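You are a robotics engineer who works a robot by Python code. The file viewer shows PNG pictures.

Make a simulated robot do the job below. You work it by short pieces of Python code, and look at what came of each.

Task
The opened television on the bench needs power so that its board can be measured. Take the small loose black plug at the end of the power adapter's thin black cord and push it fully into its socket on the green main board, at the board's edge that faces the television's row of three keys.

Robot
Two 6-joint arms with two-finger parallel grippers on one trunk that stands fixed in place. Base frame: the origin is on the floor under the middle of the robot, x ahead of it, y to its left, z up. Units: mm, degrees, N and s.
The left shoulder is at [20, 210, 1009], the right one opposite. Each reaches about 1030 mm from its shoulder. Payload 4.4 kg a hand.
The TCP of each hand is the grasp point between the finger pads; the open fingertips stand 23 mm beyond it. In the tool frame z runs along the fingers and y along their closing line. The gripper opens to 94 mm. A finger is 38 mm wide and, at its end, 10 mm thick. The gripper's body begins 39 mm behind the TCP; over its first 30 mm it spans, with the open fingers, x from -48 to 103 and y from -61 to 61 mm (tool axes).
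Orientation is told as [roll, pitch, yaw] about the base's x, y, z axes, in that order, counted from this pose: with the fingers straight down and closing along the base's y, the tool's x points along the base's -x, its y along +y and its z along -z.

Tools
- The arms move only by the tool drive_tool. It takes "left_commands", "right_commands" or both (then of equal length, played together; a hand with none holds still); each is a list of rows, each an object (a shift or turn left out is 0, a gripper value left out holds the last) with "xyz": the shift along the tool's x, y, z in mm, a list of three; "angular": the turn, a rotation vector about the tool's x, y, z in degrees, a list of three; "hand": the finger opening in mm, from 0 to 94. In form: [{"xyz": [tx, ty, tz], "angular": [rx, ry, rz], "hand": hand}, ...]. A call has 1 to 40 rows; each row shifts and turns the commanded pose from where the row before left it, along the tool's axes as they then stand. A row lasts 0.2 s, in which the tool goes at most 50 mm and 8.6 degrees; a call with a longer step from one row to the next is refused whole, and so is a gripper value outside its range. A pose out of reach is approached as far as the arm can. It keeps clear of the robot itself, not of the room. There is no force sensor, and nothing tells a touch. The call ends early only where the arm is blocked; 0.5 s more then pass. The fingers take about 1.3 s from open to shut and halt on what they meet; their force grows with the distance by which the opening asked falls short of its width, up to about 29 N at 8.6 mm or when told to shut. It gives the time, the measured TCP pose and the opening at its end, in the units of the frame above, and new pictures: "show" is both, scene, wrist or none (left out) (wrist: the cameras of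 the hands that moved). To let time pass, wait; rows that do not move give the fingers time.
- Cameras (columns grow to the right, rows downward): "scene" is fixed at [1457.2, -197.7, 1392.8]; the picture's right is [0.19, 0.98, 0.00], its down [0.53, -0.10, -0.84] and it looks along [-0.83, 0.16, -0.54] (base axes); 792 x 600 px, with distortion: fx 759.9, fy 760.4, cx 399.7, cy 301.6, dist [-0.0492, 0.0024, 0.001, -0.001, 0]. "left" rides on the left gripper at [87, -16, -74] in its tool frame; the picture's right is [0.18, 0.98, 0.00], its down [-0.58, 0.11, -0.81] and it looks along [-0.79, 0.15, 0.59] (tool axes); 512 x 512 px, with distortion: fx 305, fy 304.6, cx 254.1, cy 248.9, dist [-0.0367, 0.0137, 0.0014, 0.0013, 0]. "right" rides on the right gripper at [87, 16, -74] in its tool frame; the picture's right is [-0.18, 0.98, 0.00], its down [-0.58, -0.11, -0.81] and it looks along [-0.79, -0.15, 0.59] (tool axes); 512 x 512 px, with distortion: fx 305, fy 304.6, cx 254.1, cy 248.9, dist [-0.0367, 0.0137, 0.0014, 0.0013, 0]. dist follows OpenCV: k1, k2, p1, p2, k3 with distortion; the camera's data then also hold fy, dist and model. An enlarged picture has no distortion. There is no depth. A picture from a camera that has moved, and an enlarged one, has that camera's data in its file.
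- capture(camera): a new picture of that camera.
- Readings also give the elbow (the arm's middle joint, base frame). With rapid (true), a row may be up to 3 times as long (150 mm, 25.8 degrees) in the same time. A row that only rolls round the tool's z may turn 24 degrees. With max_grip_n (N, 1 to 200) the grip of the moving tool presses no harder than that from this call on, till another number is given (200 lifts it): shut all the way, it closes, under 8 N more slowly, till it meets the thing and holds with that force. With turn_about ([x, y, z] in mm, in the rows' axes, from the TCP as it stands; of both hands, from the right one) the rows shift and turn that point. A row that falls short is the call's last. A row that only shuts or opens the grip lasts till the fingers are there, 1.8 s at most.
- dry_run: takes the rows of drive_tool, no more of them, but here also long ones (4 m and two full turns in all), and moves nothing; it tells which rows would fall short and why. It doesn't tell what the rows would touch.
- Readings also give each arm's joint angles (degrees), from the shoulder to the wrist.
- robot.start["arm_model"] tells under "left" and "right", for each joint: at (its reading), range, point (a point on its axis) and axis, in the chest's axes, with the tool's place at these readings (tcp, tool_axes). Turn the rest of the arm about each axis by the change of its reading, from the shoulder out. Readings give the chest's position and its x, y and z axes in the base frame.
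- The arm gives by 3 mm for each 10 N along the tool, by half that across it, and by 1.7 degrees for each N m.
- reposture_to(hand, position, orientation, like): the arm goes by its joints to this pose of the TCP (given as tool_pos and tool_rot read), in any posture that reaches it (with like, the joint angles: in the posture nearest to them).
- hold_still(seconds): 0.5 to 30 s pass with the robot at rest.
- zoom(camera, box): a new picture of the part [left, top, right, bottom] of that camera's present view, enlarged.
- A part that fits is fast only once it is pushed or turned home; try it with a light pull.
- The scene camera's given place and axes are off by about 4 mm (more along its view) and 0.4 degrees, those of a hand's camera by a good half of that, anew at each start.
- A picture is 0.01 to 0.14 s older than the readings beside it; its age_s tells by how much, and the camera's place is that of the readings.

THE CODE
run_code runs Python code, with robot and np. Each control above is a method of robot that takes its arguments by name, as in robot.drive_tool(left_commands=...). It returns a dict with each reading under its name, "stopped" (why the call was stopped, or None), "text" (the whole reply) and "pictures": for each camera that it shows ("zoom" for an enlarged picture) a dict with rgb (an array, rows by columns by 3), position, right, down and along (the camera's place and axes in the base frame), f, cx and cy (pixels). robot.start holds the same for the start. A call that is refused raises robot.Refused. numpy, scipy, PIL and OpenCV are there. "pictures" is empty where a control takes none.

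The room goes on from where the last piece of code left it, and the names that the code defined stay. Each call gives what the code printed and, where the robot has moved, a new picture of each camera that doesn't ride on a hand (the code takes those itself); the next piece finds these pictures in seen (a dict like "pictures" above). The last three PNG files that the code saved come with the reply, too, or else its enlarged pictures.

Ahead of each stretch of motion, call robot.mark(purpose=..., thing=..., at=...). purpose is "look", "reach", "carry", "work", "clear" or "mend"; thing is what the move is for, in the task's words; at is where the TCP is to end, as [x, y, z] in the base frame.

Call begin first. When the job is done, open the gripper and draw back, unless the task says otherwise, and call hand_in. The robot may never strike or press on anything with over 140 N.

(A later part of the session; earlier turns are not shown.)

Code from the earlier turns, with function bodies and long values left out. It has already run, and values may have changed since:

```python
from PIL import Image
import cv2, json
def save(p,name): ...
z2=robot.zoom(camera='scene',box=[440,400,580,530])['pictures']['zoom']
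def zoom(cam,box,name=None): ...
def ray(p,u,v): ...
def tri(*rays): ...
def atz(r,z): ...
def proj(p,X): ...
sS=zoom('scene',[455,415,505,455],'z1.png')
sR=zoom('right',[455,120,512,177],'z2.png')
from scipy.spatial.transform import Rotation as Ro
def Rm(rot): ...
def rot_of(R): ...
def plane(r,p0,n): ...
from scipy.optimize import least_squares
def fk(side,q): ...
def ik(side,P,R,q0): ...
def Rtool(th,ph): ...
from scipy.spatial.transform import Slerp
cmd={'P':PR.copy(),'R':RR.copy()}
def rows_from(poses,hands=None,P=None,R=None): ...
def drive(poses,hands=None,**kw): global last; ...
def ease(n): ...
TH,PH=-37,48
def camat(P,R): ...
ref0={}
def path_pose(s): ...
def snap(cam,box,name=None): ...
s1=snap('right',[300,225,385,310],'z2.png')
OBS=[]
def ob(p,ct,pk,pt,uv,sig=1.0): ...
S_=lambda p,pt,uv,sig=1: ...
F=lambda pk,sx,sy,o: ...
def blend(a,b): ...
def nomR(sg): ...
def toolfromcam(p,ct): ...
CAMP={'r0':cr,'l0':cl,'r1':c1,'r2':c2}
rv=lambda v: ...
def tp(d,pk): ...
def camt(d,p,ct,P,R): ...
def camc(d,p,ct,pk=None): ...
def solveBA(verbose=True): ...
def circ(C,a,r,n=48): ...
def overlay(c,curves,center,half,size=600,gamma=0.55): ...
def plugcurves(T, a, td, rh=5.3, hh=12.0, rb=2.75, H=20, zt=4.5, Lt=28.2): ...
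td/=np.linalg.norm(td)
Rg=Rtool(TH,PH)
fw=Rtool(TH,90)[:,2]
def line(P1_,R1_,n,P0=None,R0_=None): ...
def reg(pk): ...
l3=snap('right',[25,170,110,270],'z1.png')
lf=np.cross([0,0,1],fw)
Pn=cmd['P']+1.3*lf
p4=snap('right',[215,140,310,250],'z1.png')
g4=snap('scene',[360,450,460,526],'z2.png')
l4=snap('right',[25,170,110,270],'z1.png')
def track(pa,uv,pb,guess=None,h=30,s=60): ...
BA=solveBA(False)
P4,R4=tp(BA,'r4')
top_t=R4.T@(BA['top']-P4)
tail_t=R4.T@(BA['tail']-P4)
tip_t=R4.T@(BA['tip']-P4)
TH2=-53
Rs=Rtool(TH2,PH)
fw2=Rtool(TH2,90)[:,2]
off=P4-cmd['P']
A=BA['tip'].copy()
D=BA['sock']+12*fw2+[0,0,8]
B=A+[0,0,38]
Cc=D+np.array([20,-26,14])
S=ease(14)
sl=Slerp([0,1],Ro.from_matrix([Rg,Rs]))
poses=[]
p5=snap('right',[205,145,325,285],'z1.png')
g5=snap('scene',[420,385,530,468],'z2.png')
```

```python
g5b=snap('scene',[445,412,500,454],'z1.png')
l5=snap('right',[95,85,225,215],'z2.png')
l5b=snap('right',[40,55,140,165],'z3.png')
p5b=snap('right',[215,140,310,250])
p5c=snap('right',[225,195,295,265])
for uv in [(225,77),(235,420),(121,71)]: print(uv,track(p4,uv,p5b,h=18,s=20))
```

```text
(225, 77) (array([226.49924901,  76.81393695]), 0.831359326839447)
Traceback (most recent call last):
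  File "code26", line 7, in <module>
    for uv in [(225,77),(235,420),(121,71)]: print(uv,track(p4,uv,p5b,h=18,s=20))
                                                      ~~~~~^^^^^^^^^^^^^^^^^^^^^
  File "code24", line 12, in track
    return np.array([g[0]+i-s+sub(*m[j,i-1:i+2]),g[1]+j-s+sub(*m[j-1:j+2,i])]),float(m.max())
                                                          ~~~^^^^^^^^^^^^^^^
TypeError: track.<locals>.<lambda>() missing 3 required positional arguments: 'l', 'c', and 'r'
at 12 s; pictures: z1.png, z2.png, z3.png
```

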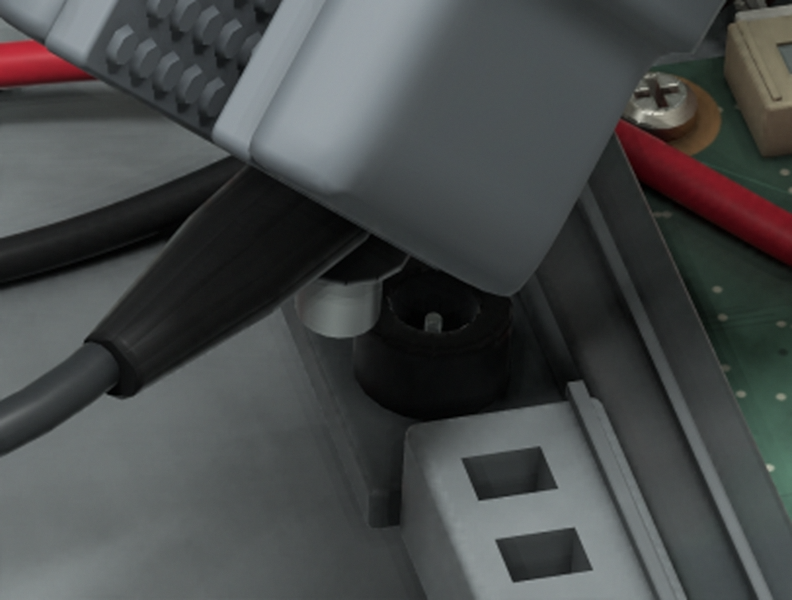

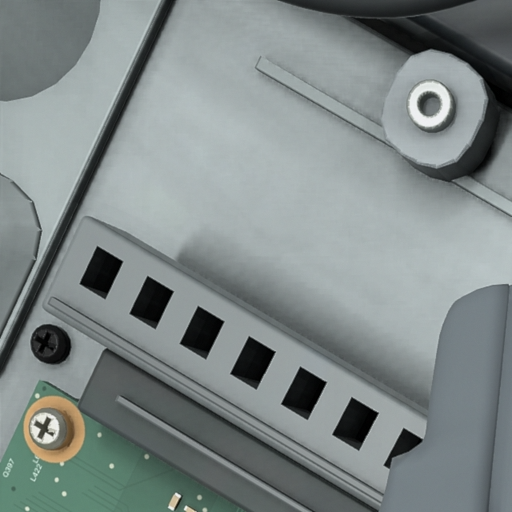

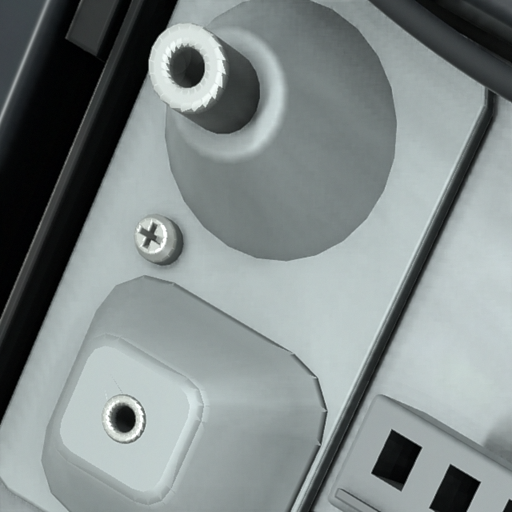

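```python
for n,uv in dict(boss=(430,104),h10=(101,272),h9=(151,302),h8=(202,332),h7=(253,362),h6=(304,392),h5=(355,423),bs=(44,428),ks=(46,343)).items(): ob(l5,'r','r5',n,uv)
for n,uv in dict(cone=(186,66),scr=(151,236),ins=(124,418)).items(): ob(l5b,'r','r5',n,uv)
for n,uv in dict(h1=(258,207),h5=(304,315),h6=(316,343),h7=(328,371.5),h8=(340,401),h9=(353,431),h10=(365.5,461),bs=(483,473),ks=(461,578)).items(): S_(z2,n,uv)
for n,uv in dict(h5=(144,350),h6=(106,350),h7=(69,350),h8=(33,350)).items(): ob(s1,'r','r1',n,uv)
for n,uv in dict(h1=(319,128),h5=(262,238),h6=(250,264),h7=(238,289),bs=(290,331)).items(): ob(ref0['b2'],'r','r0',n,uv,1.5)
S_(g5b,F('r5',1,-1,9.6),(211,140),2);S_(g5,F('r5',1,1,9.6),(217,229),2)
S_(g5b,'tail5',(112,366));ob(p5b,'r','r5','tail5',(226.5,76.8))
BA=solveBA()
P5,R5=tp(BA,'r5');P4,R4=tp(BA,'r4')
top_t=R4.T@(BA['top']-P4);tail_t=R4.T@(BA['tail']-P4);tip_t=R4.T@(BA['tip']-P4)
print('tail in hand before',tail_t.round(2),'now',(R5.T@(BA['tail5']-P5)).round(2))
print('true-cmd',(P5-cmd['P']).round(2),Ro.from_matrix(R5@Rs.T).as_rotvec(degrees=True).round(2))
T5=P5+R5@top_t;a5=R5@R4.T@np.array([0,0,-1.]);td5=R5@R4.T@td
sockc=[(circ(BA['sock'],np.array([0,0,1.]),5.3,36),(255,128,0)),(circ(BA['sock'],np.array([0,0,1.]),3.0,24),(255,255,255))]
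cs=plugcurves(T5,a5,td5,rh=5.2,hh=11.3,H=18.6,zt=3.6)+sockc
ims=[overlay(camc(BA,g5b,'s'),cs,T5+[0,0,-14],20),overlay(camc(BA,p5,'r','r5'),cs,T5+[-3,4,-9],16),overlay(camc(BA,sS,'s'),sockc,BA['sock'],12),overlay(camc(BA,sR,'r','r0'),sockc,BA['sock'],12)]
Image.fromarray(np.vstack([np.hstack(ims[:2]),np.hstack(ims[2:])])).save('z1.png')
```

```text
s [-0.99  0.58  6.16 -0.55  0.02  0.52]
r [-1.58 -1.13  2.97 -0.01  0.06 -0.24]
l [-0.47 -1.44 -1.25 -0.08 -0.06 -0.02]
fg [18.46  0.77 22.81]
r0 [-0.67 -0.42  0.37 -0.03  0.01  0.06]
l0 [ 0.13 -1.18 -0.12  0.   -0.05 -0.07]
r1 [ 0.32 -0.29  0.54  0.03 -0.06  0.06]
r2 [-0.2  -0.37 -0.78 -0.03  0.05 -0.12]
r3 [-1.18 -0.46  0.28  0.1   0.09 -0.1 ]
r4 [ 0.49 -0.82  0.7   0.06  0.02  0.01]
r5 [-1.28 -1.57 -0.46 -0.06  0.06 -0.02]
boss [955.74 -49.03 825.4 ]
bs [983.16  20.49 831.51]
cone [1028.63  -32.93  835.43]
h1 [904.82  -5.16 839.02]
h10 [981.14  -5.   838.84]
h5 [938.84  -5.11 838.92]
h6 [947.29  -5.09 838.97]
h7 [955.72  -5.05 838.99]
h8 [964.18  -5.03 838.86]
h9 [972.73  -4.97 838.79]
ins [1023.59    9.96  828.7 ]
ks [997.54  11.87 817.82]
pin [885.92  -5.31 836.85]
scr [1037.58  -11.89  820.35]
sock [885.89  -5.22 838.53]
tail [ 974.09 -107.91  840.44]
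tail5 [910.12 -37.21 860.53]
tip [952.52 -90.84 825.73]
top [951.72 -90.82 843.97]
rms 0.5425454786600553 []
tail in hand before [ 4.05  0.21 39.64] now [ 3.49  0.11 40.3 ]
true-cmd [-1.38 -0.85 -0.93] [-0.1   0.28  0.16]
at 12 s; pictures: z1.png
```

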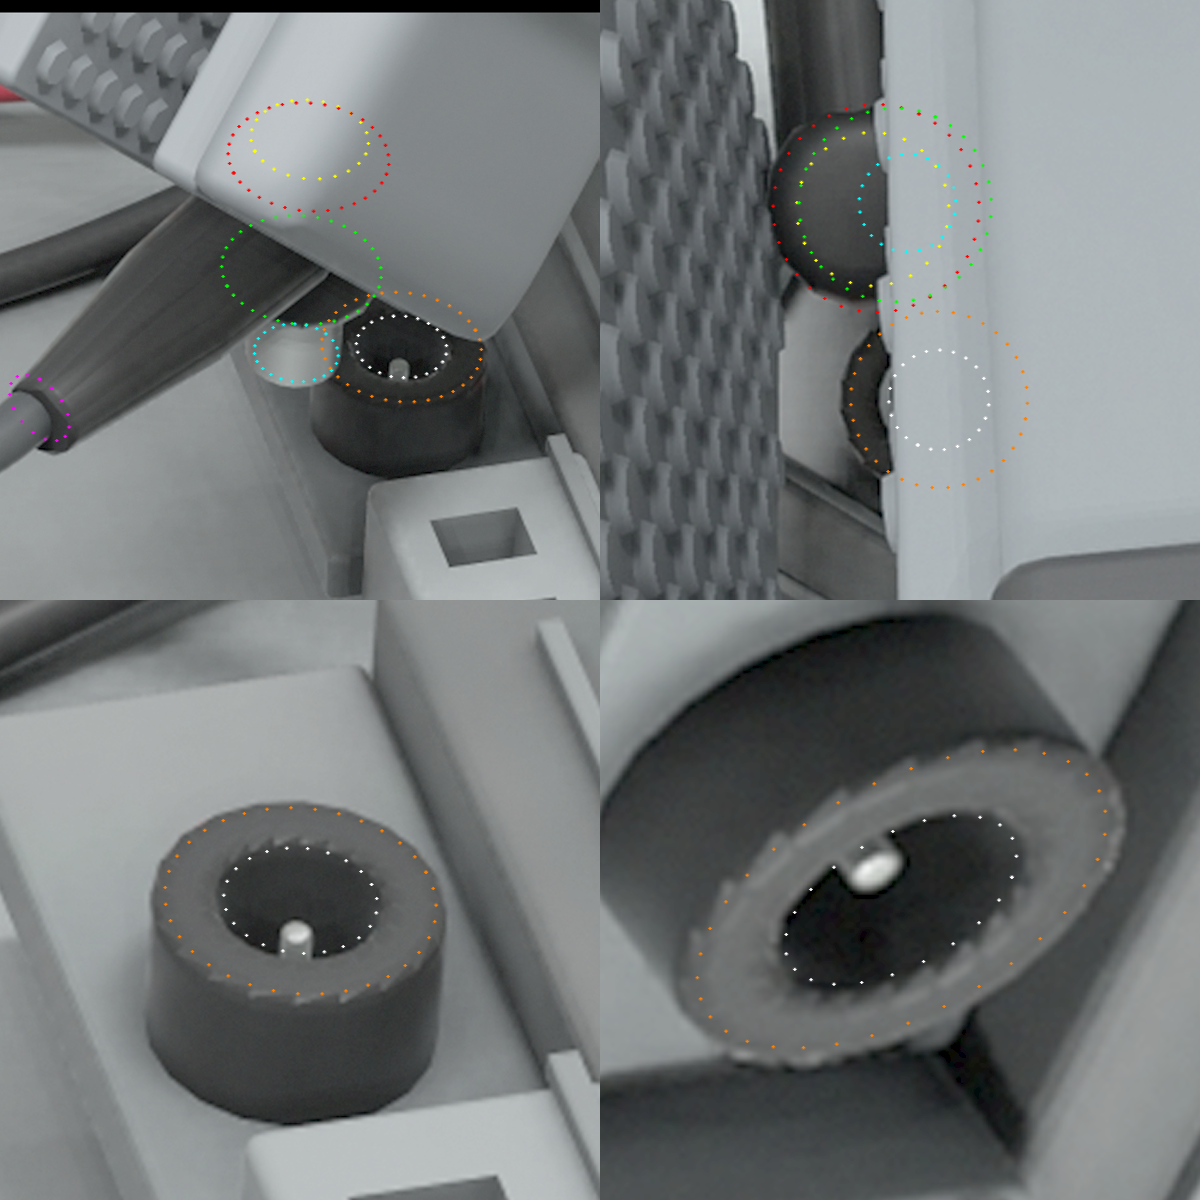

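```python
cS=camc(BA,g5b,'s');rb=ray(cS,338.5,308.7)
tipm=T5+18.9*a5
o,d=rb;tipn=o+d*((tipm-o)@d)
print('model tip',tipm.round(2),'on ray',tipn.round(2),'plane',plane(rb,P5+0.15*R5[:,1],R5[:,1]).round(2))
tip5=tipn;tip_h=R5.T@(tip5-P5)
SOCK=(BA['sock']+np.r_[BA['pin'][:2],BA['sock'][2]])/2
dlt=SOCK+[0,0,2.2]-tip5;print('move',dlt.round(2))
Pa=cmd['P'].copy();S=ease(5);poses=[]
for s in S:
    h=min(1,s*1.25)
    poses.append((Pa+np.r_[dlt[:2]*h,dlt[2]*s*s],Rs))
drive(poses)
reg('r6')
g6=snap('scene',[445,412,500,454],'z1.png')
l6=snap('right',[95,65,225,195],'z2.png')
p6=snap('right',[215,140,310,250],'z3.png')
l6b=snap('right',[40,35,140,145])
```

```text
model tip [892.92 -14.82 845.93] on ray [892.87 -14.91 845.96] plane [893.14 -15.   846.22]
move [-6.96  9.65 -5.23]
stopped None t 13.3 P [884.7  -1.3 879.7] err [-0.54 -0.43 -0.95] roterr [-0.04  0.22  0.18] open 9.6 q [-21.8, 84.8, 0.0, 39.3, -72.4, 70.1, -74.2]
r6 cam-derived minus reading [-0.56 -0.54 -0.3 ]
at 13 s; pictures: scene, z1.png, z2.png, z3.png
```

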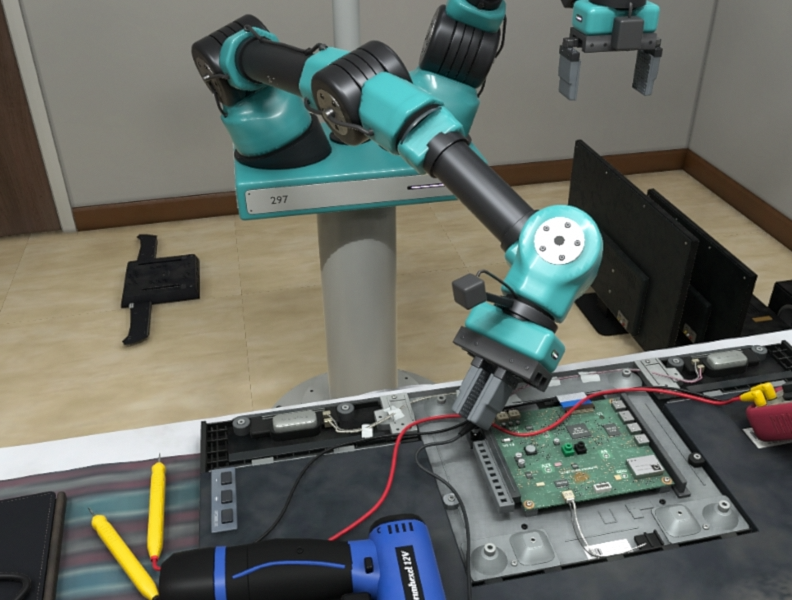

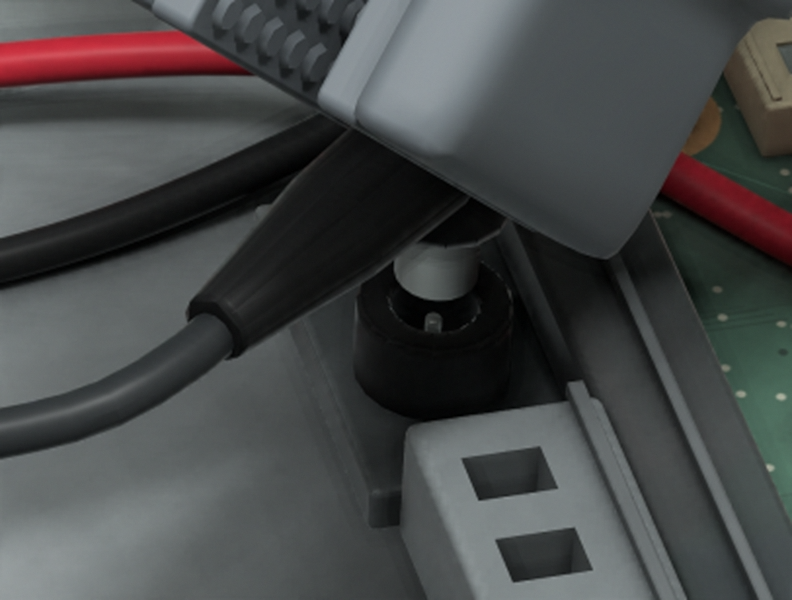

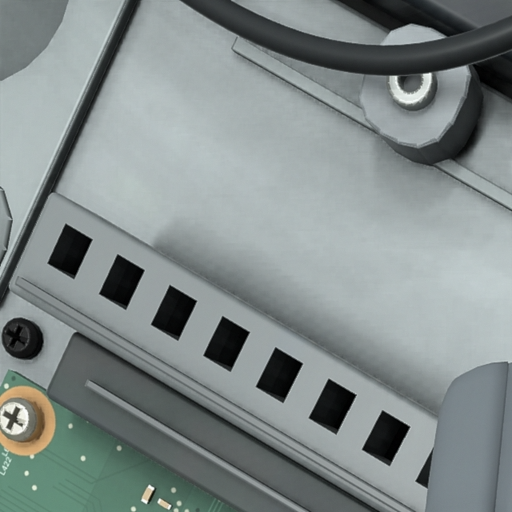

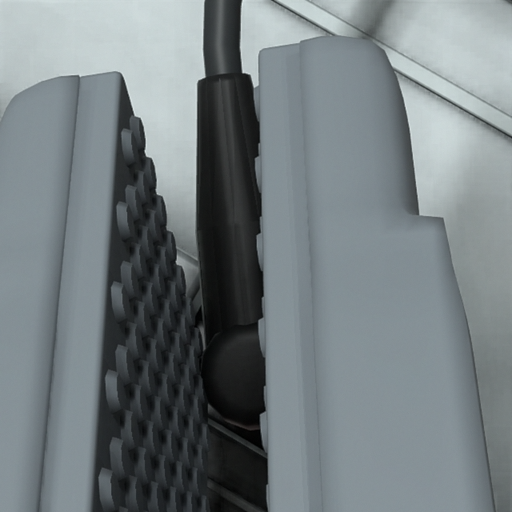

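```python
def addtrack(pa,pka,pb,pkb,names,h=22,s=45):
    for n in names:
        o_=[o for o in OBS if o[0] is pa and o[3]==n][0]
        g=proj(camt(BA,pb,'r',cmd['P']+(P5-Pa),R5),BA[n])
        try: t,sc=track(pa,o_[4],pb,guess=g,h=h,s=14)
        except Exception as e: print(n,'fail');continue
        print(n,g.round(1),t.round(1),round(sc,2))
        if sc>0.85: ob(pb,'r',pkb,n,t)
addtrack(l5,'r5',l6,'r6',['h10','h9','h8','h7','h6','h5','ks'])
addtrack(l5b,'r5',l6b,'r6',['cone','scr','ins'])
S_(g6,F('r6',1,-1,9.6),(316,100),2)
S_(g6,'tail6',(211,328));ob(p6,'r','r6','tail6',(226,76.5))
BA=solveBA(False)
P5,R5=tp(BA,'r5');P6,R6=tp(BA,'r6');P4,R4=tp(BA,'r4')
top_t=R4.T@(BA['top']-P4)
print('true-cmd',(P6-cmd['P']).round(2),'tail in hand',(R6.T@(BA['tail6']-P6)).round(2))
T6=P6+R6@top_t;a6=R6@R4.T@np.array([0,0,-1.]);tipm=T6+18.9*a6
rb=ray(camc(BA,g6,'s'),436,271);o,d=rb;tipn=o+d*((tipm-o)@d)
print('model tip',tipm.round(2),'on ray',tipn.round(2),'sock',BA['sock'].round(2),BA['pin'].round(2))
```

```text
h10 [ 68.3 252.5] [ 69.7 250.9] 0.96
h9 [119.9 283.3] [121.4 281.7] 0.96
h8 [172.4 313.9] [174.2 312. ] 0.97
h7 [224.5 344.6] [226.8 343. ] 0.97
h6 [277.4 375.4] [279.6 373.7] 0.97
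h5 [330.7 406.7] [332.2 405.2] 0.96
ks [ 16.5 338.3] [ 17.2 337.2] 0.96
cone [140.5  30.5] [140.7  28.1] 0.98
scr [108.  219.2] [109.4 217. ] 0.95
ins [ 78.9 404. ] [ 80.4 401.7] 0.96
true-cmd [-1.28 -0.66 -0.81] tail in hand [ 3.83  0.33 40.29]
model tip [886.12  -4.99 840.69] on ray [885.73  -5.23 841.02] sock [886.05  -5.27 838.34] [886.07  -5.37 836.67]
at 13 s; pictures: none, as the robot has not moved
```

```python
robot.mark(purpose='work',thing='push the plug into its socket',at=(cmd['P']+[0,0,-11]).round().tolist())
P6c=cmd['P'].copy()
drive(line(P6c+[0.05,-0.15,-5.5],Rs,4))
reg('r7')
g7=snap('scene',[445,412,500,454],'z1.png')
l7=snap('right',[95,65,225,195])
p7=snap('right',[215,140,310,250],'z3.png')
```

```text
stopped None t 14.4 P [ 8.843e+02 -5.000e-01  8.765e+02] err [-0.99  0.52  1.35] roterr [-0.04  0.05  0.23] open 9.6 q [-21.7, 85.0, 0.0, 39.5, -72.6, 69.9, -73.8]
r7 cam-derived minus reading [-1.14 -1.41 -1.19]
at 14 s; pictures: scene, z1.png, z3.png
```

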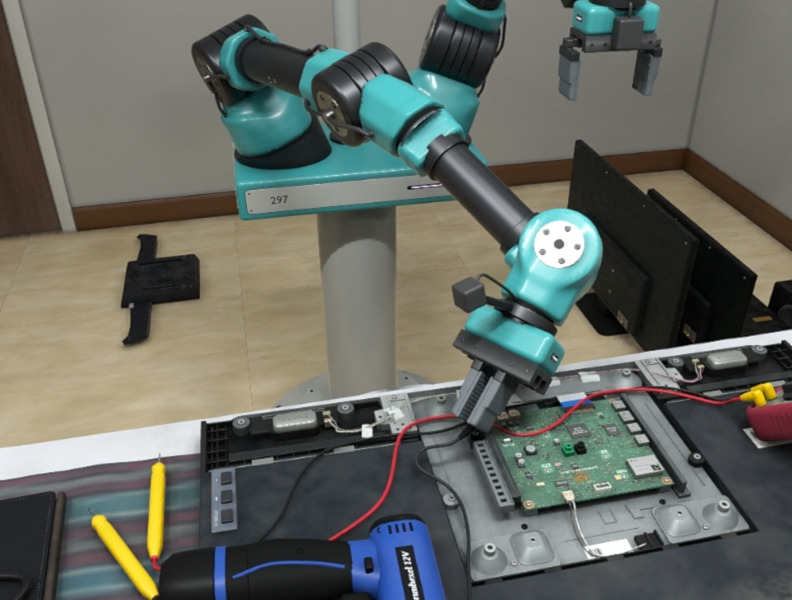

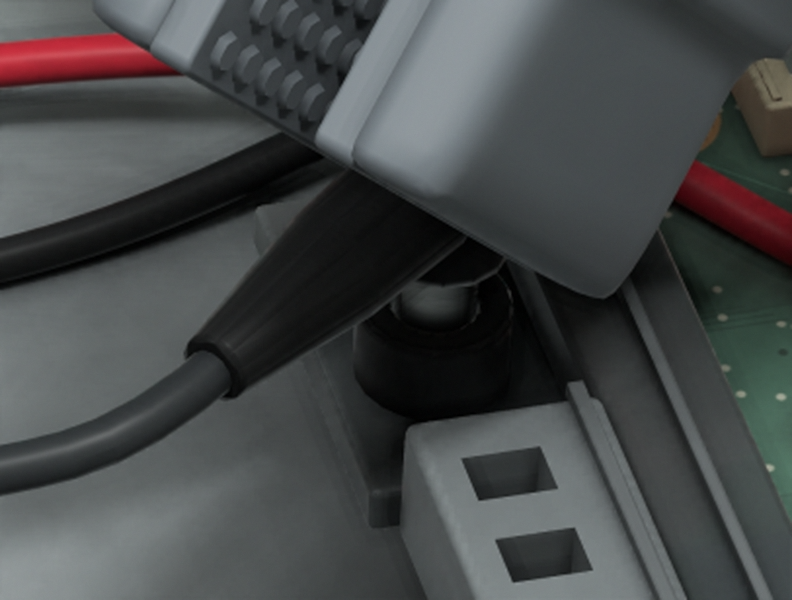

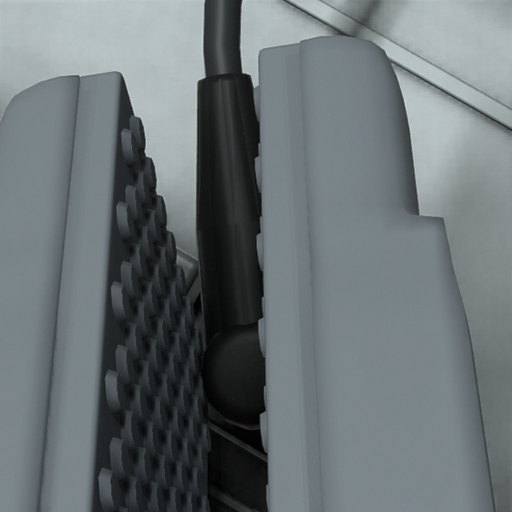

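```python
def bright(p,box,g=0.5,k=3):
    im=p['rgb'][box[1]:box[3],box[0]:box[2]];im=cv2.resize(im,None,fx=k,fy=k,interpolation=cv2.INTER_CUBIC)
    return (255*(im/255.)**g).astype(np.uint8)
Image.fromarray(np.hstack([bright(g,(330,190,540,430)) for g in (g6,g7)])).save('z1.png')
def locate(lp,pk,names=('h10','h9','h8','h7','h6','h5')):
    # tool shift from pose r6 using block holes in the hand camera and finger in the scene
    out=[]
    for n in names:
        uv=[o for o in OBS if o[0] is l6 and o[3]==n][0][4]
        try:
            t,sc=track(l6,uv,lp,guess=proj(camt(BA,lp,'r',P6+cmd['P']-P6c,R6),BA[n]),h=22,s=22)
            if sc>0.8: out.append((n,t))
        except Exception: pass
    return out
def hand_shift(lp,gp):
    obs=locate(lp,None)
    dz=(cmd['P']-P6c)[2]
    tf,sc=track(g6,(335,105),gp,guess=(335,105-8*dz),h=25,s=50)
    tt,sc2=track(g6,(215,328),gp,guess=(215,328-8*dz),h=25,s=50)
    cs_=camc(BA,g6,'s');Xf=plane(ray(cs_,335,105),P6+R6@[19,0,0],R6[:,0])
    def f(x):
        r=[]
        for n,t in obs:
            uv=[o for o in OBS if o[0] is l6 and o[3]==n][0][4]
            r+=list(proj(camt(BA,lp,'r',P6+x,R6),BA[n])-proj(camt(BA,lp,'r',P6,R6),BA[n])-(t-uv))
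        return np.r_[np.array(r)/2,proj(cs_,Xf+x)-tf]
    s=least_squares(f,np.zeros(3))
    print('hand shift',s.x.round(2),'cmd',(cmd['P']-P6c).round(2),'res',np.abs(s.fun).max().round(1),'finger px',(tf-[335,105]).round(1),'tail px',(tt-[215,328]).round(1),round(sc,2),round(sc2,2))
hand_shift(l7,g7)
```

```text
hand shift [-0.19  0.05 -3.93] cmd [ 0.05 -0.15 -5.5 ] res 0.2 finger px [-2.2 40.4] tail px [-2.3 38. ] 0.99 0.97
at 14 s; pictures: z1.png
```

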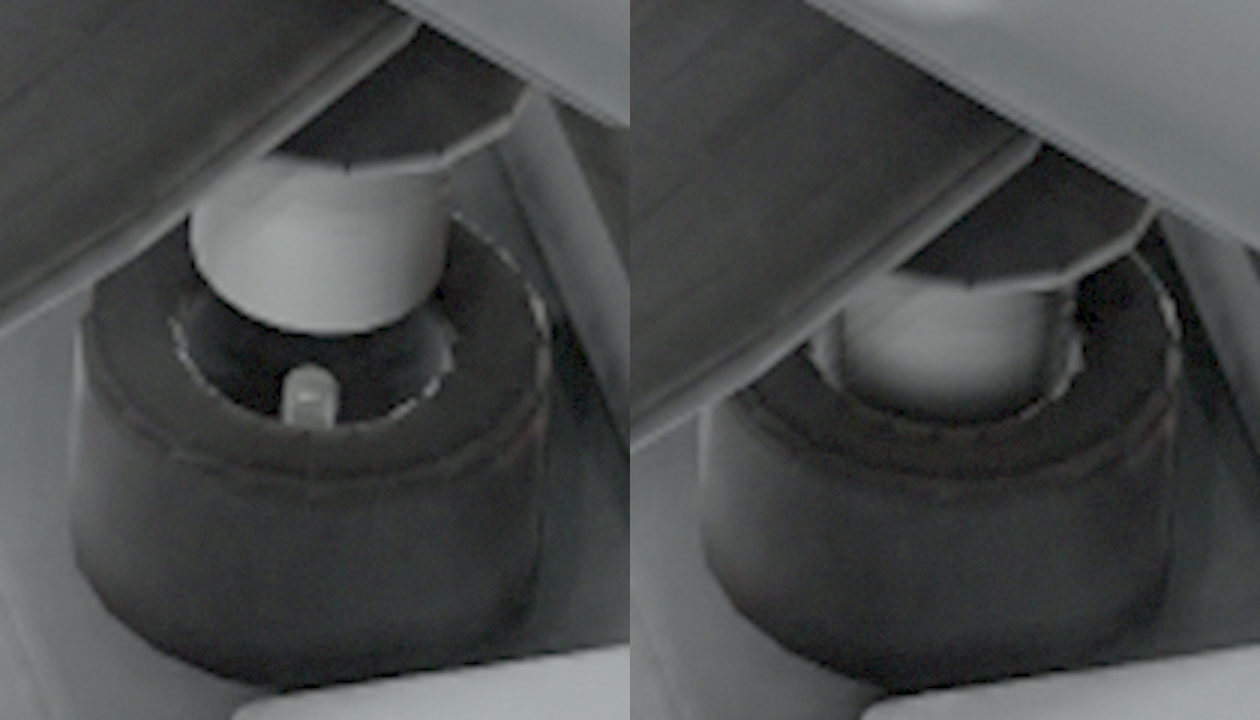

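```python
drive(line(P6c+[0.15,-0.25,-13.5],Rs,6))
g8=snap('scene',[445,412,500,454],'z1.png')
l8=snap('right',[95,65,225,195])
p8=snap('right',[215,140,310,250],'z3.png')
Image.fromarray(np.hstack([bright(g,(330,190,540,430)) for g in (g7,g8)])).save('z2.png')
hand_shift(l8,g8)
```

```text
stopped None t 15.7 P [884.7  -1.1 871.7] err [-0.69  0.02  4.55] roterr [0.08 0.23 0.15] open 9.6 q [-21.6, 85.5, 0.0, 39.3, -72.7, 69.7, -73.6]
hand shift [-0.49  0.1  -9.08] cmd [  0.15  -0.25 -13.5 ] res 0.6 finger px [-5.1 92.4] tail px [-5.9 95.7] 0.96 0.96
at 16 s; pictures: scene, z1.png, z3.png, z2.png
```

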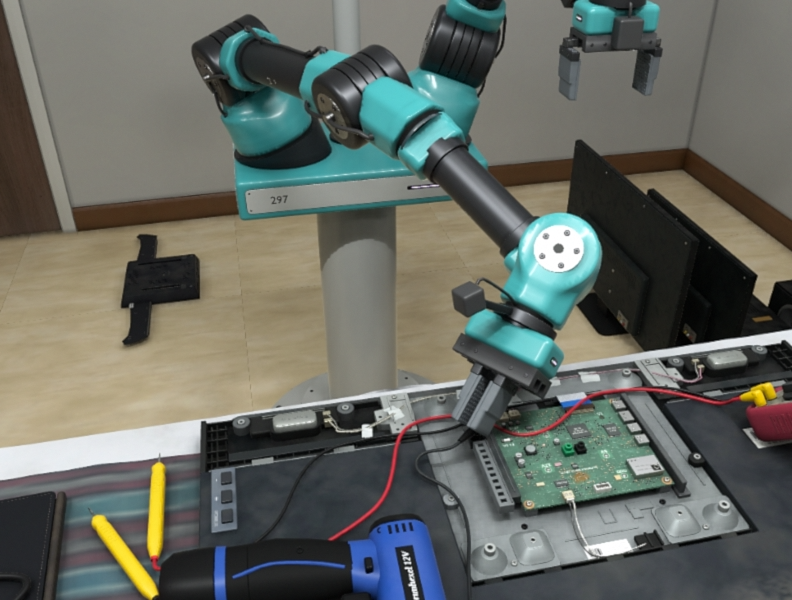

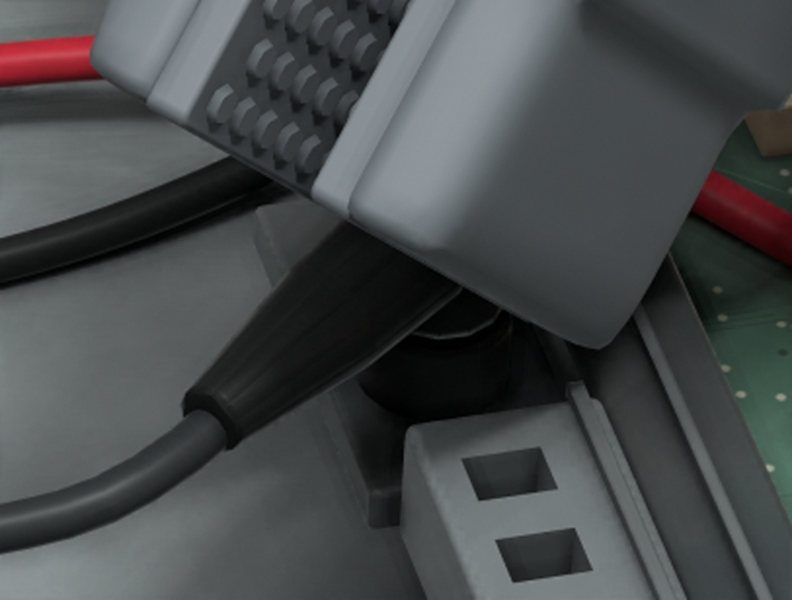

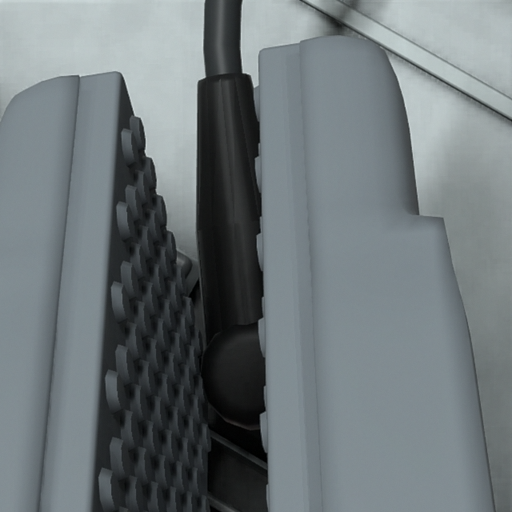

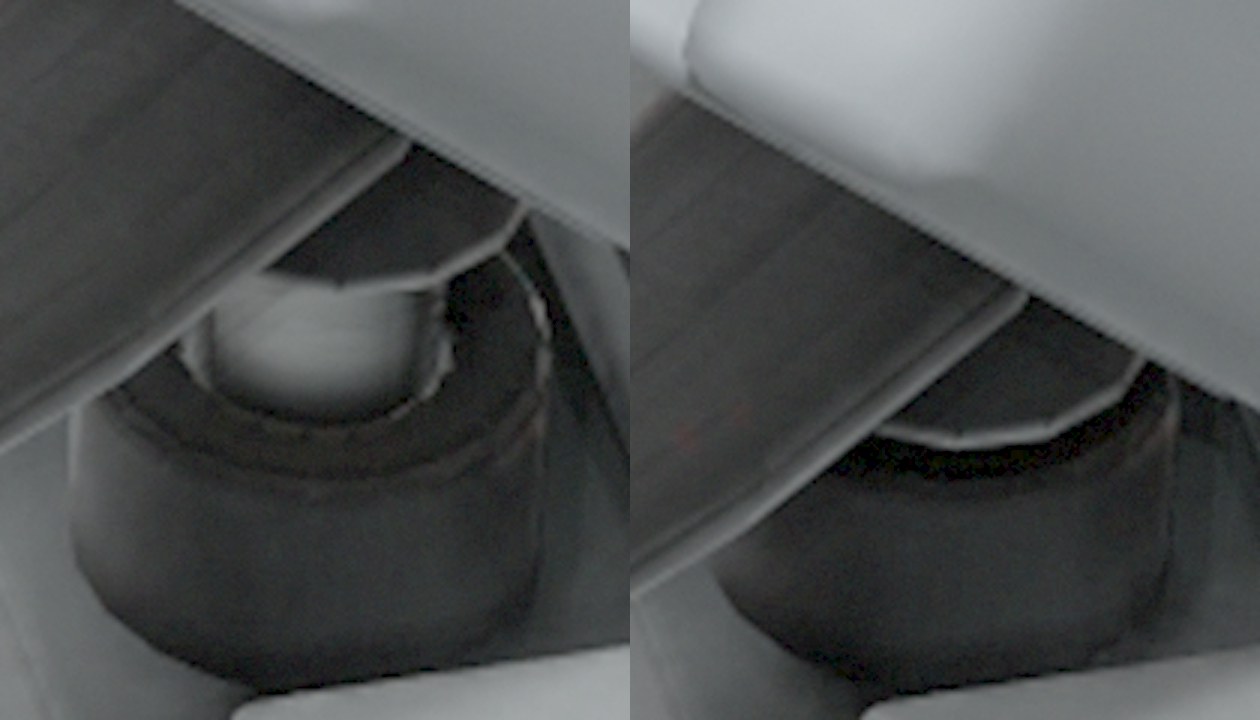

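```python
drive(line(P6c+[0.35,-0.35,-16.8],Rs,3))
g9=snap('scene',[445,412,500,454],'z1.png')
l9=snap('right',[95,65,225,195])
p9=snap('right',[215,140,310,250])
Image.fromarray(np.hstack([bright(g,(330,190,540,430)) for g in (g8,g9)])).save('z2.png')
hand_shift(l9,g9)
print('head edge',track(g8,(462,330),g9,h=14,s=20))
```

```text
stopped None t 16.6 P [884.6  -1.1 871.6] err [-0.99  0.12  7.75] roterr [-0.12 -0.01  0.03] open 9.6 q [-21.6, 85.5, 0.0, 39.3, -72.9, 69.7, -73.4]
hand shift [ 4.49 -1.5  -5.29] cmd [  0.35  -0.35 -16.8 ] res 0.0 finger px [ -6.1 102.7] tail px [-6.1 97.6] 0.97 0.92
head edge (array([460.76732412, 339.82797316]), 0.9618846774101257)
at 17 s; pictures: scene, z1.png, z2.png
```

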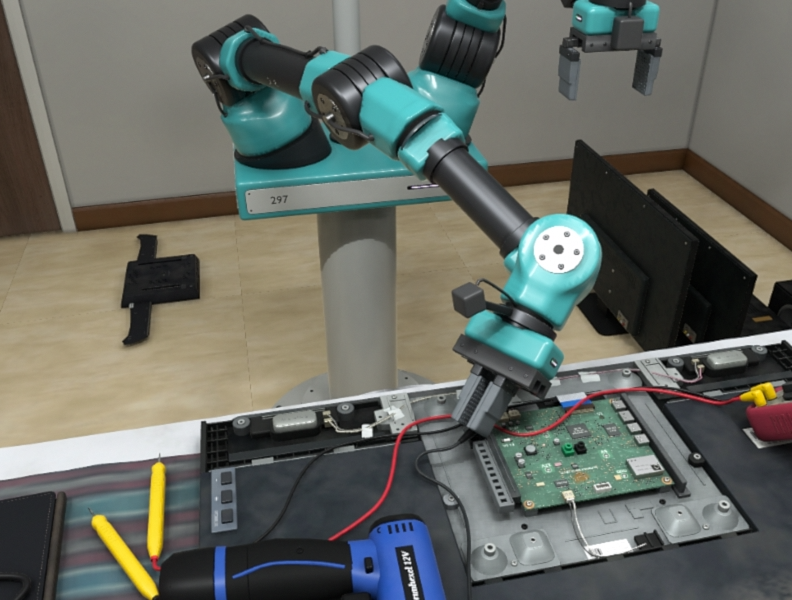

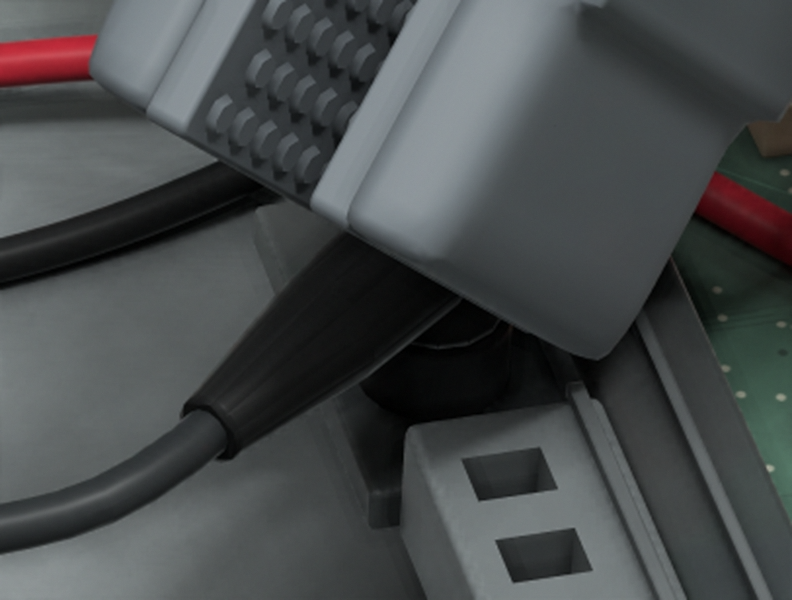

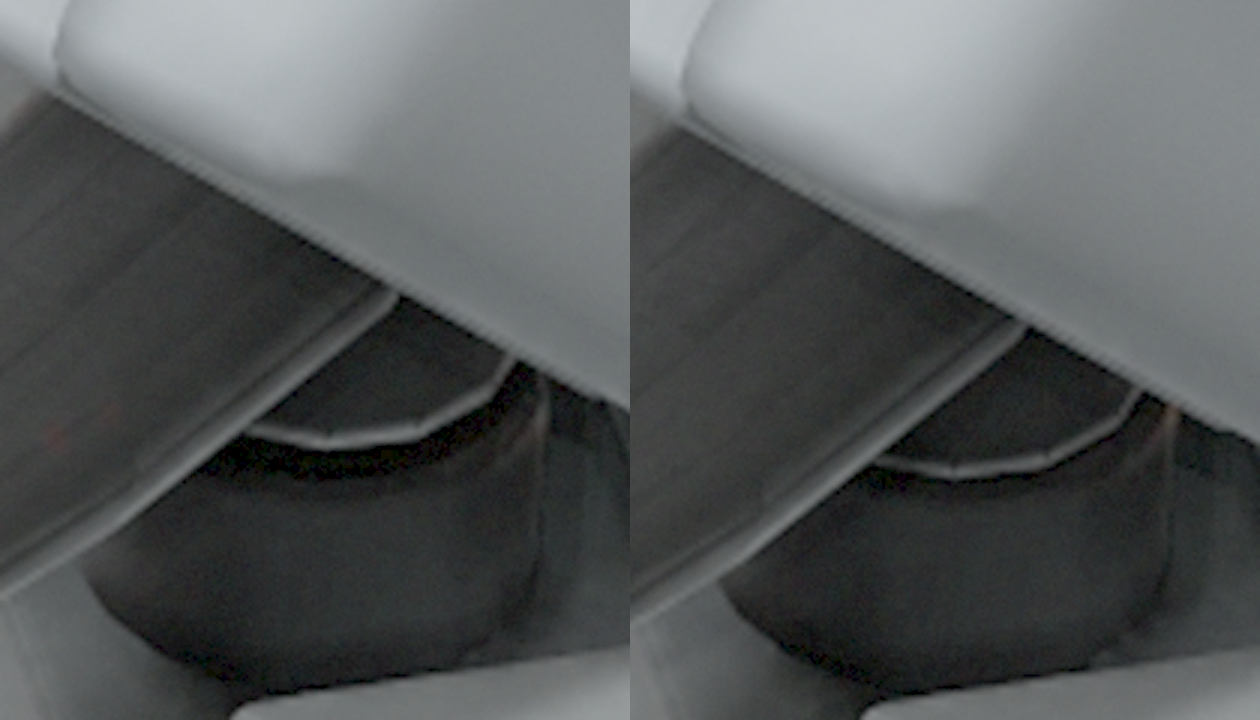

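```python
drive(line(P6c+[0.5,-0.45,-19.0],Rs,2))
g10=snap('scene',[445,412,500,454],'z1.png')
Image.fromarray(np.hstack([bright(g,(330,190,540,430)) for g in (g9,g10)])).save('z2.png')
print('head edge',track(g9,(461,340),g10,h=14,s=20),'finger',track(g9,(329,208),g10,h=25,s=20),'tail',track(g9,(209,435),g10,h=25,s=20),'block',track(g9,(510,475),g10,h=35,s=20),track(g6,(510,475),g10,h=35,s=20))
```

```text
stopped None t 17.1 P [884.6  -1.  871.6] err [-1.14  0.32  9.95] roterr [-0.12 -0.01  0.13] open 9.6 q [-21.6, 85.5, 0.0, 39.3, -72.9, 69.7, -73.3]
head edge (array([461.32137045, 340.10727075]), 0.9836425185203552) finger (array([329.14256939, 207.94664108]), 0.999058187007904) tail (array([209.05402779, 434.93431614]), 0.9974454641342163) block (array([510.01730462, 475.05186086]), 0.9992768168449402) (array([509.9524203 , 475.54528782]), 0.9670906066894531)
at 17 s; pictures: scene, z1.png, z2.png
```

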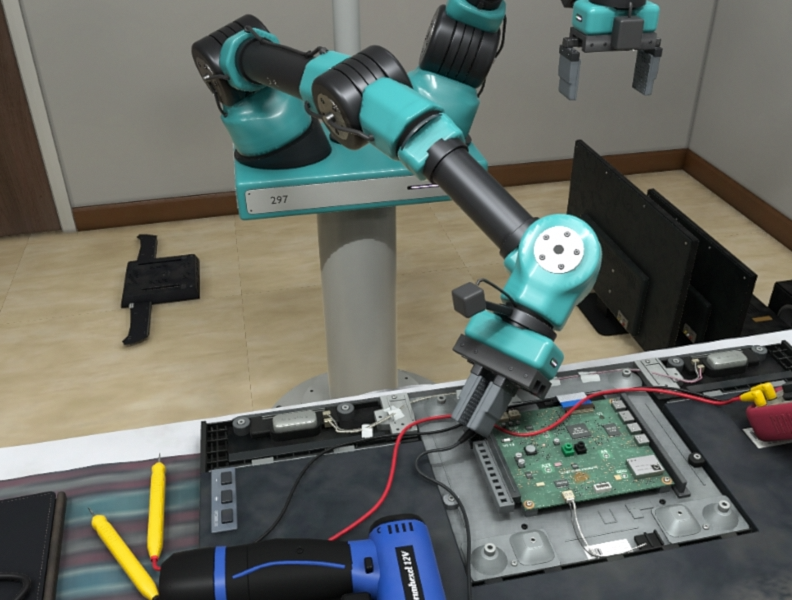

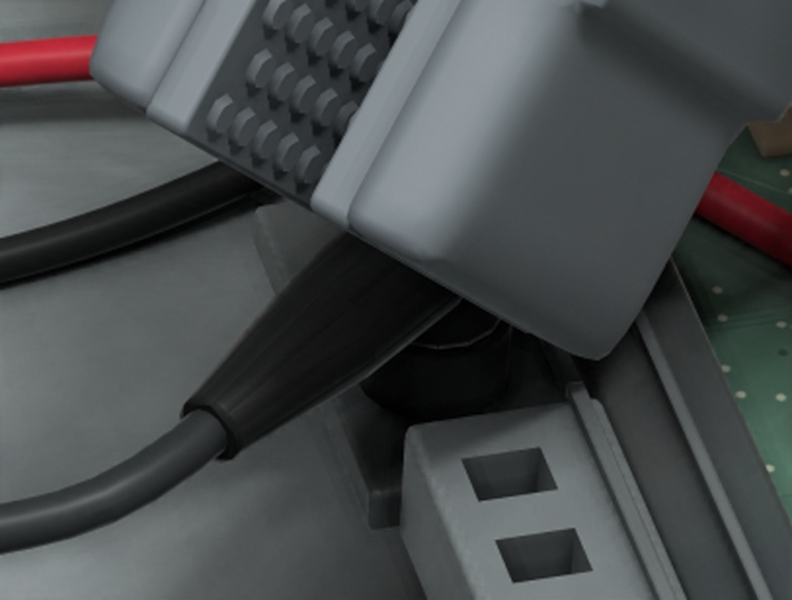

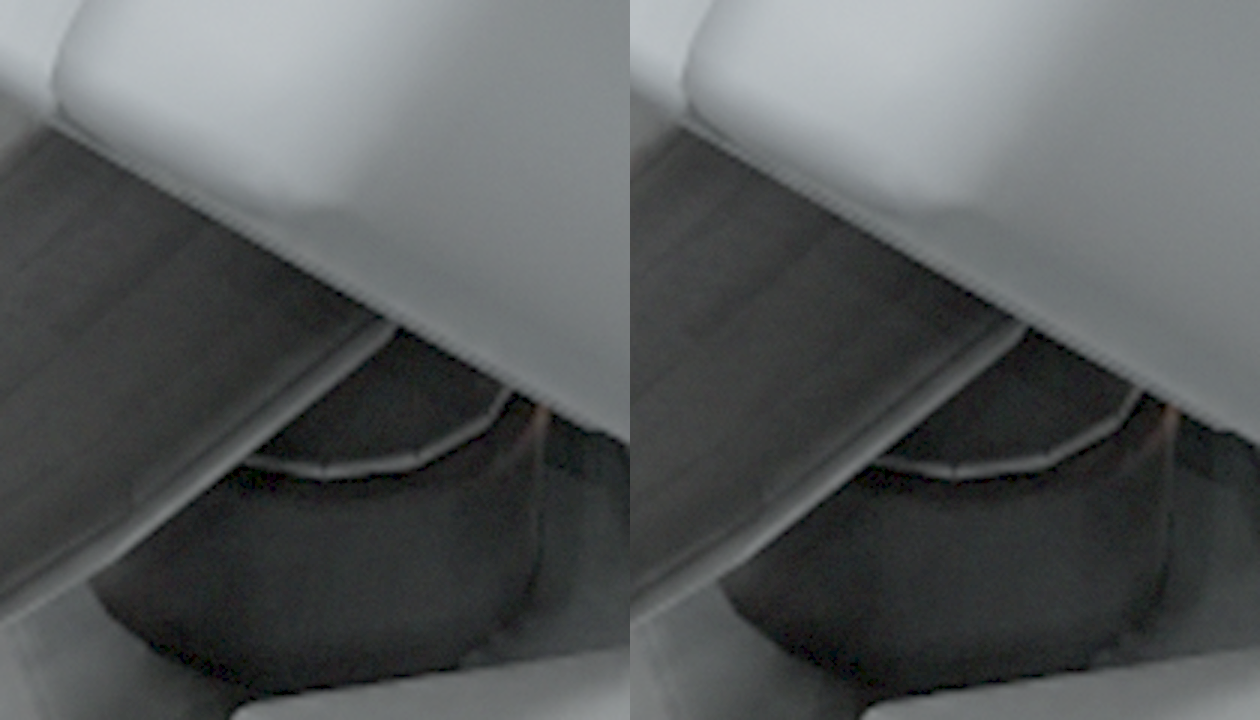

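```python
robot.mark(purpose='work',thing='light pull to check the plug',at=(P6c+[0,0,-9]).round().tolist())
drive(line(P6c+[-0.2,-0.05,-8.9],Rs,5))
g11=snap('scene',[445,412,500,454],'z1.png')
Image.fromarray(np.hstack([bright(g,(330,190,540,430)) for g in (g10,g11)])).save('z2.png')
print('head edge',track(g10,(461,340),g11,h=14,s=20),'finger',track(g10,(329,208),g11,h=25,s=20),'tail',track(g10,(209,435),g11,h=25,s=20))
```

```text
stopped None t 18.4 P [884.7  -1.1 871.7] err [-0.34 -0.18 -0.05] roterr [-0.    0.17  0.15] open 9.6 q [-21.6, 85.4, 0.0, 39.5, -72.7, 69.6, -73.4]
head edge (array([461.74963373, 339.08253075]), 0.9601758718490601) finger (array([328.91734219, 208.3246145 ]), 0.9982672929763794) tail (array([209.02586004, 435.08731826]), 0.995800793170929)
at 18 s; pictures: scene, z1.png, z2.png
```

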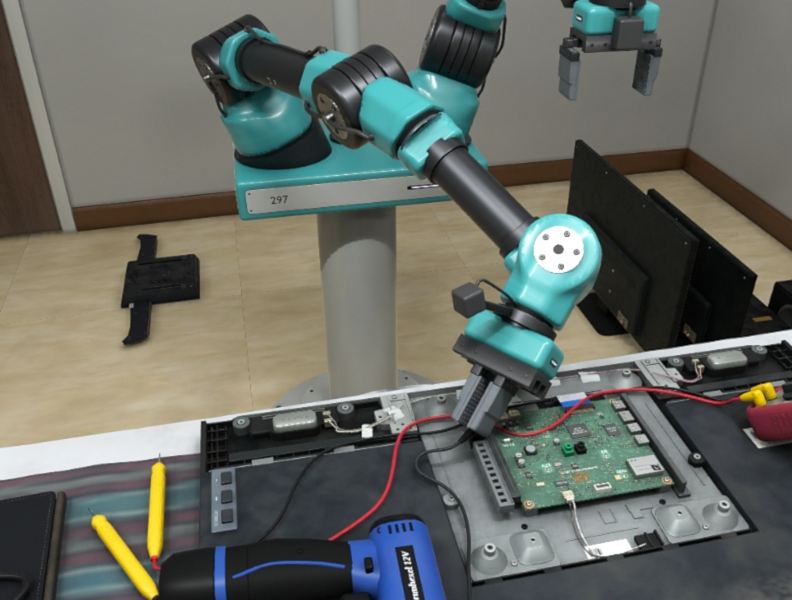

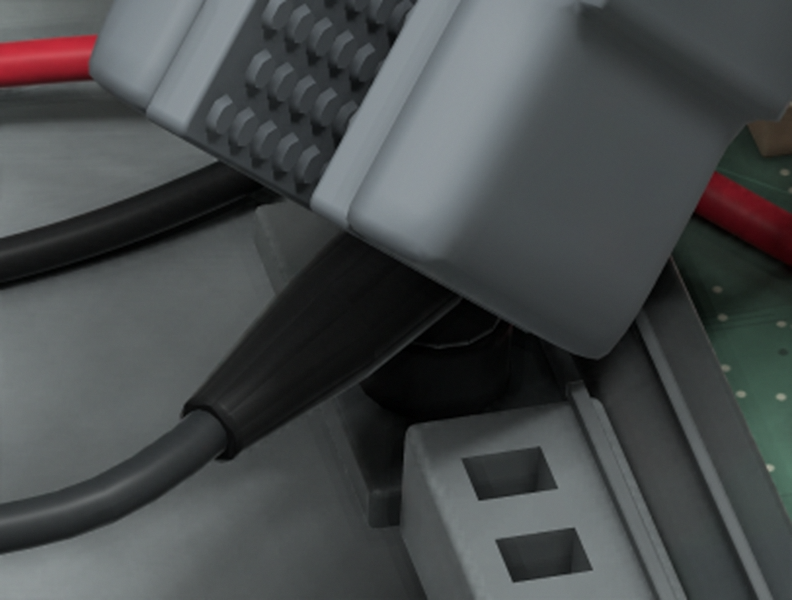

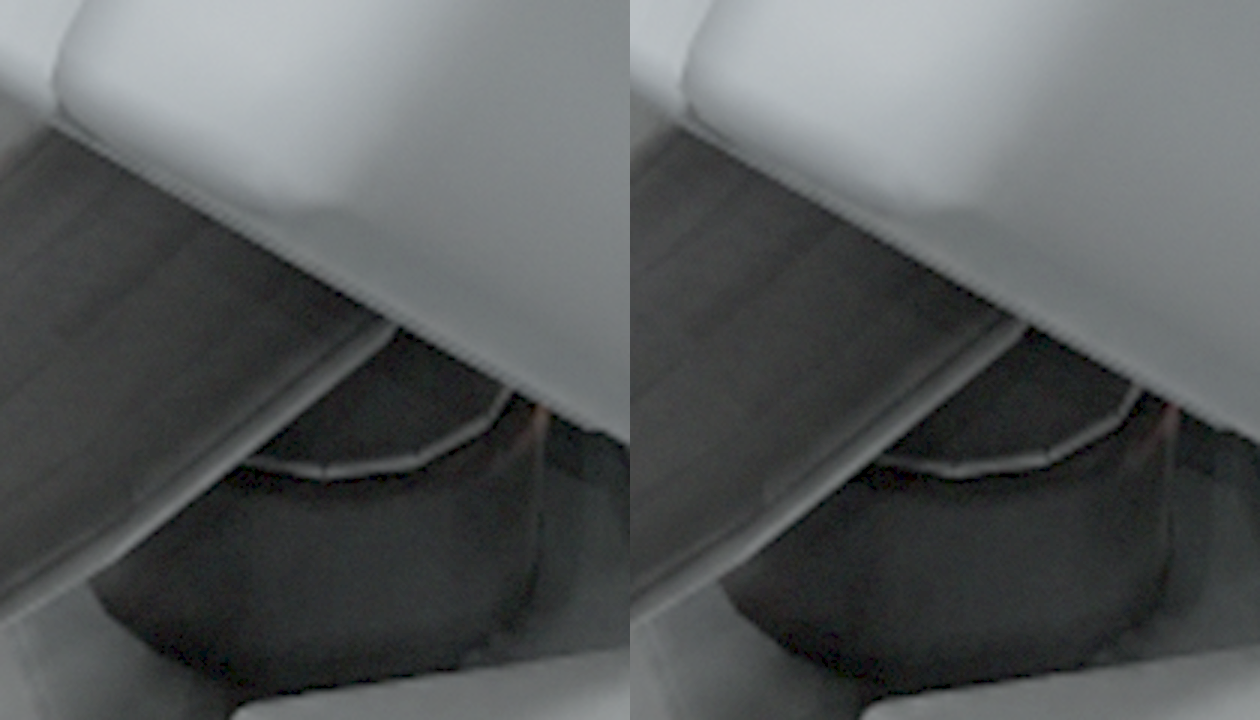

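```python
Pa=cmd['P'].copy();Pe=Pa+np.array([-70,-25,130])
S=ease(10);poses=[(Pa,Rs),(Pa,Rs)];hands=[18,18]
B=Pa+[0,0,60];Cc=Pa+[-20,-8,105]
for s in S:
    poses.append(((1-s)**3*Pa+3*(1-s)**2*s*B+3*(1-s)*s*s*Cc+s**3*Pe,Rs));hands.append(18+76*max(0,(s-0.1)/0.9))
hands[-1]=94
dr=robot.dry_run(right_commands=rows_from(poses,hands))['text'];print(dr)
if 'every row' in dr:
    robot.mark(purpose='clear',thing='small black plug',at=Pe.round().tolist())
    drive(poses,hands)
    g12=snap('scene',[445,412,500,454],'z1.png')
    c12=robot.capture(camera='right')['pictures']['right'];save(c12,'r.png')
    u,v=proj(c12,BA['sock']+[3,-4,5]);print(u,v)
    h12=snap('right',[int(u-40),int(v-40),int(u+40),int(v+40)],'z2.png')
    print('head edge',track(g10,(461,340),g12,h=14,s=20),'tail',track(g10,(209,435),g12,h=25,s=30))
```

```text
every row is in reach
stopped None t 21.4 P [ 813.4  -26.2 1001.4] err [-1.64 -0.28 -0.35] roterr [-0.2  -0.07  0.13] open 94.1 q [-24.8, 62.3, 0.0, 71.0, -74.3, 69.6, -63.9]
197.22330626123042 196.9144723719436
Traceback (most recent call last):
  File "code36", line 16, in <module>
    print('head edge',track(g10,(461,340),g12,h=14,s=20),'tail',track(g10,(209,435),g12,h=25,s=30))
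                      ~~~~~^^^^^^^^^^^^^^^^^^^^^^^^^^^^^
  File "code24", line 12, in track
    return np.array([g[0]+i-s+sub(*m[j,i-1:i+2]),g[1]+j-s+sub(*m[j-1:j+2,i])]),float(m.max())
                              ~~~^^^^^^^^^^^^^^^
TypeError: track.<locals>.<lambda>() missing 3 required positional arguments: 'l', 'c', and 'r'
at 21 s; pictures: scene, z1.png, r.png, z2.png
```

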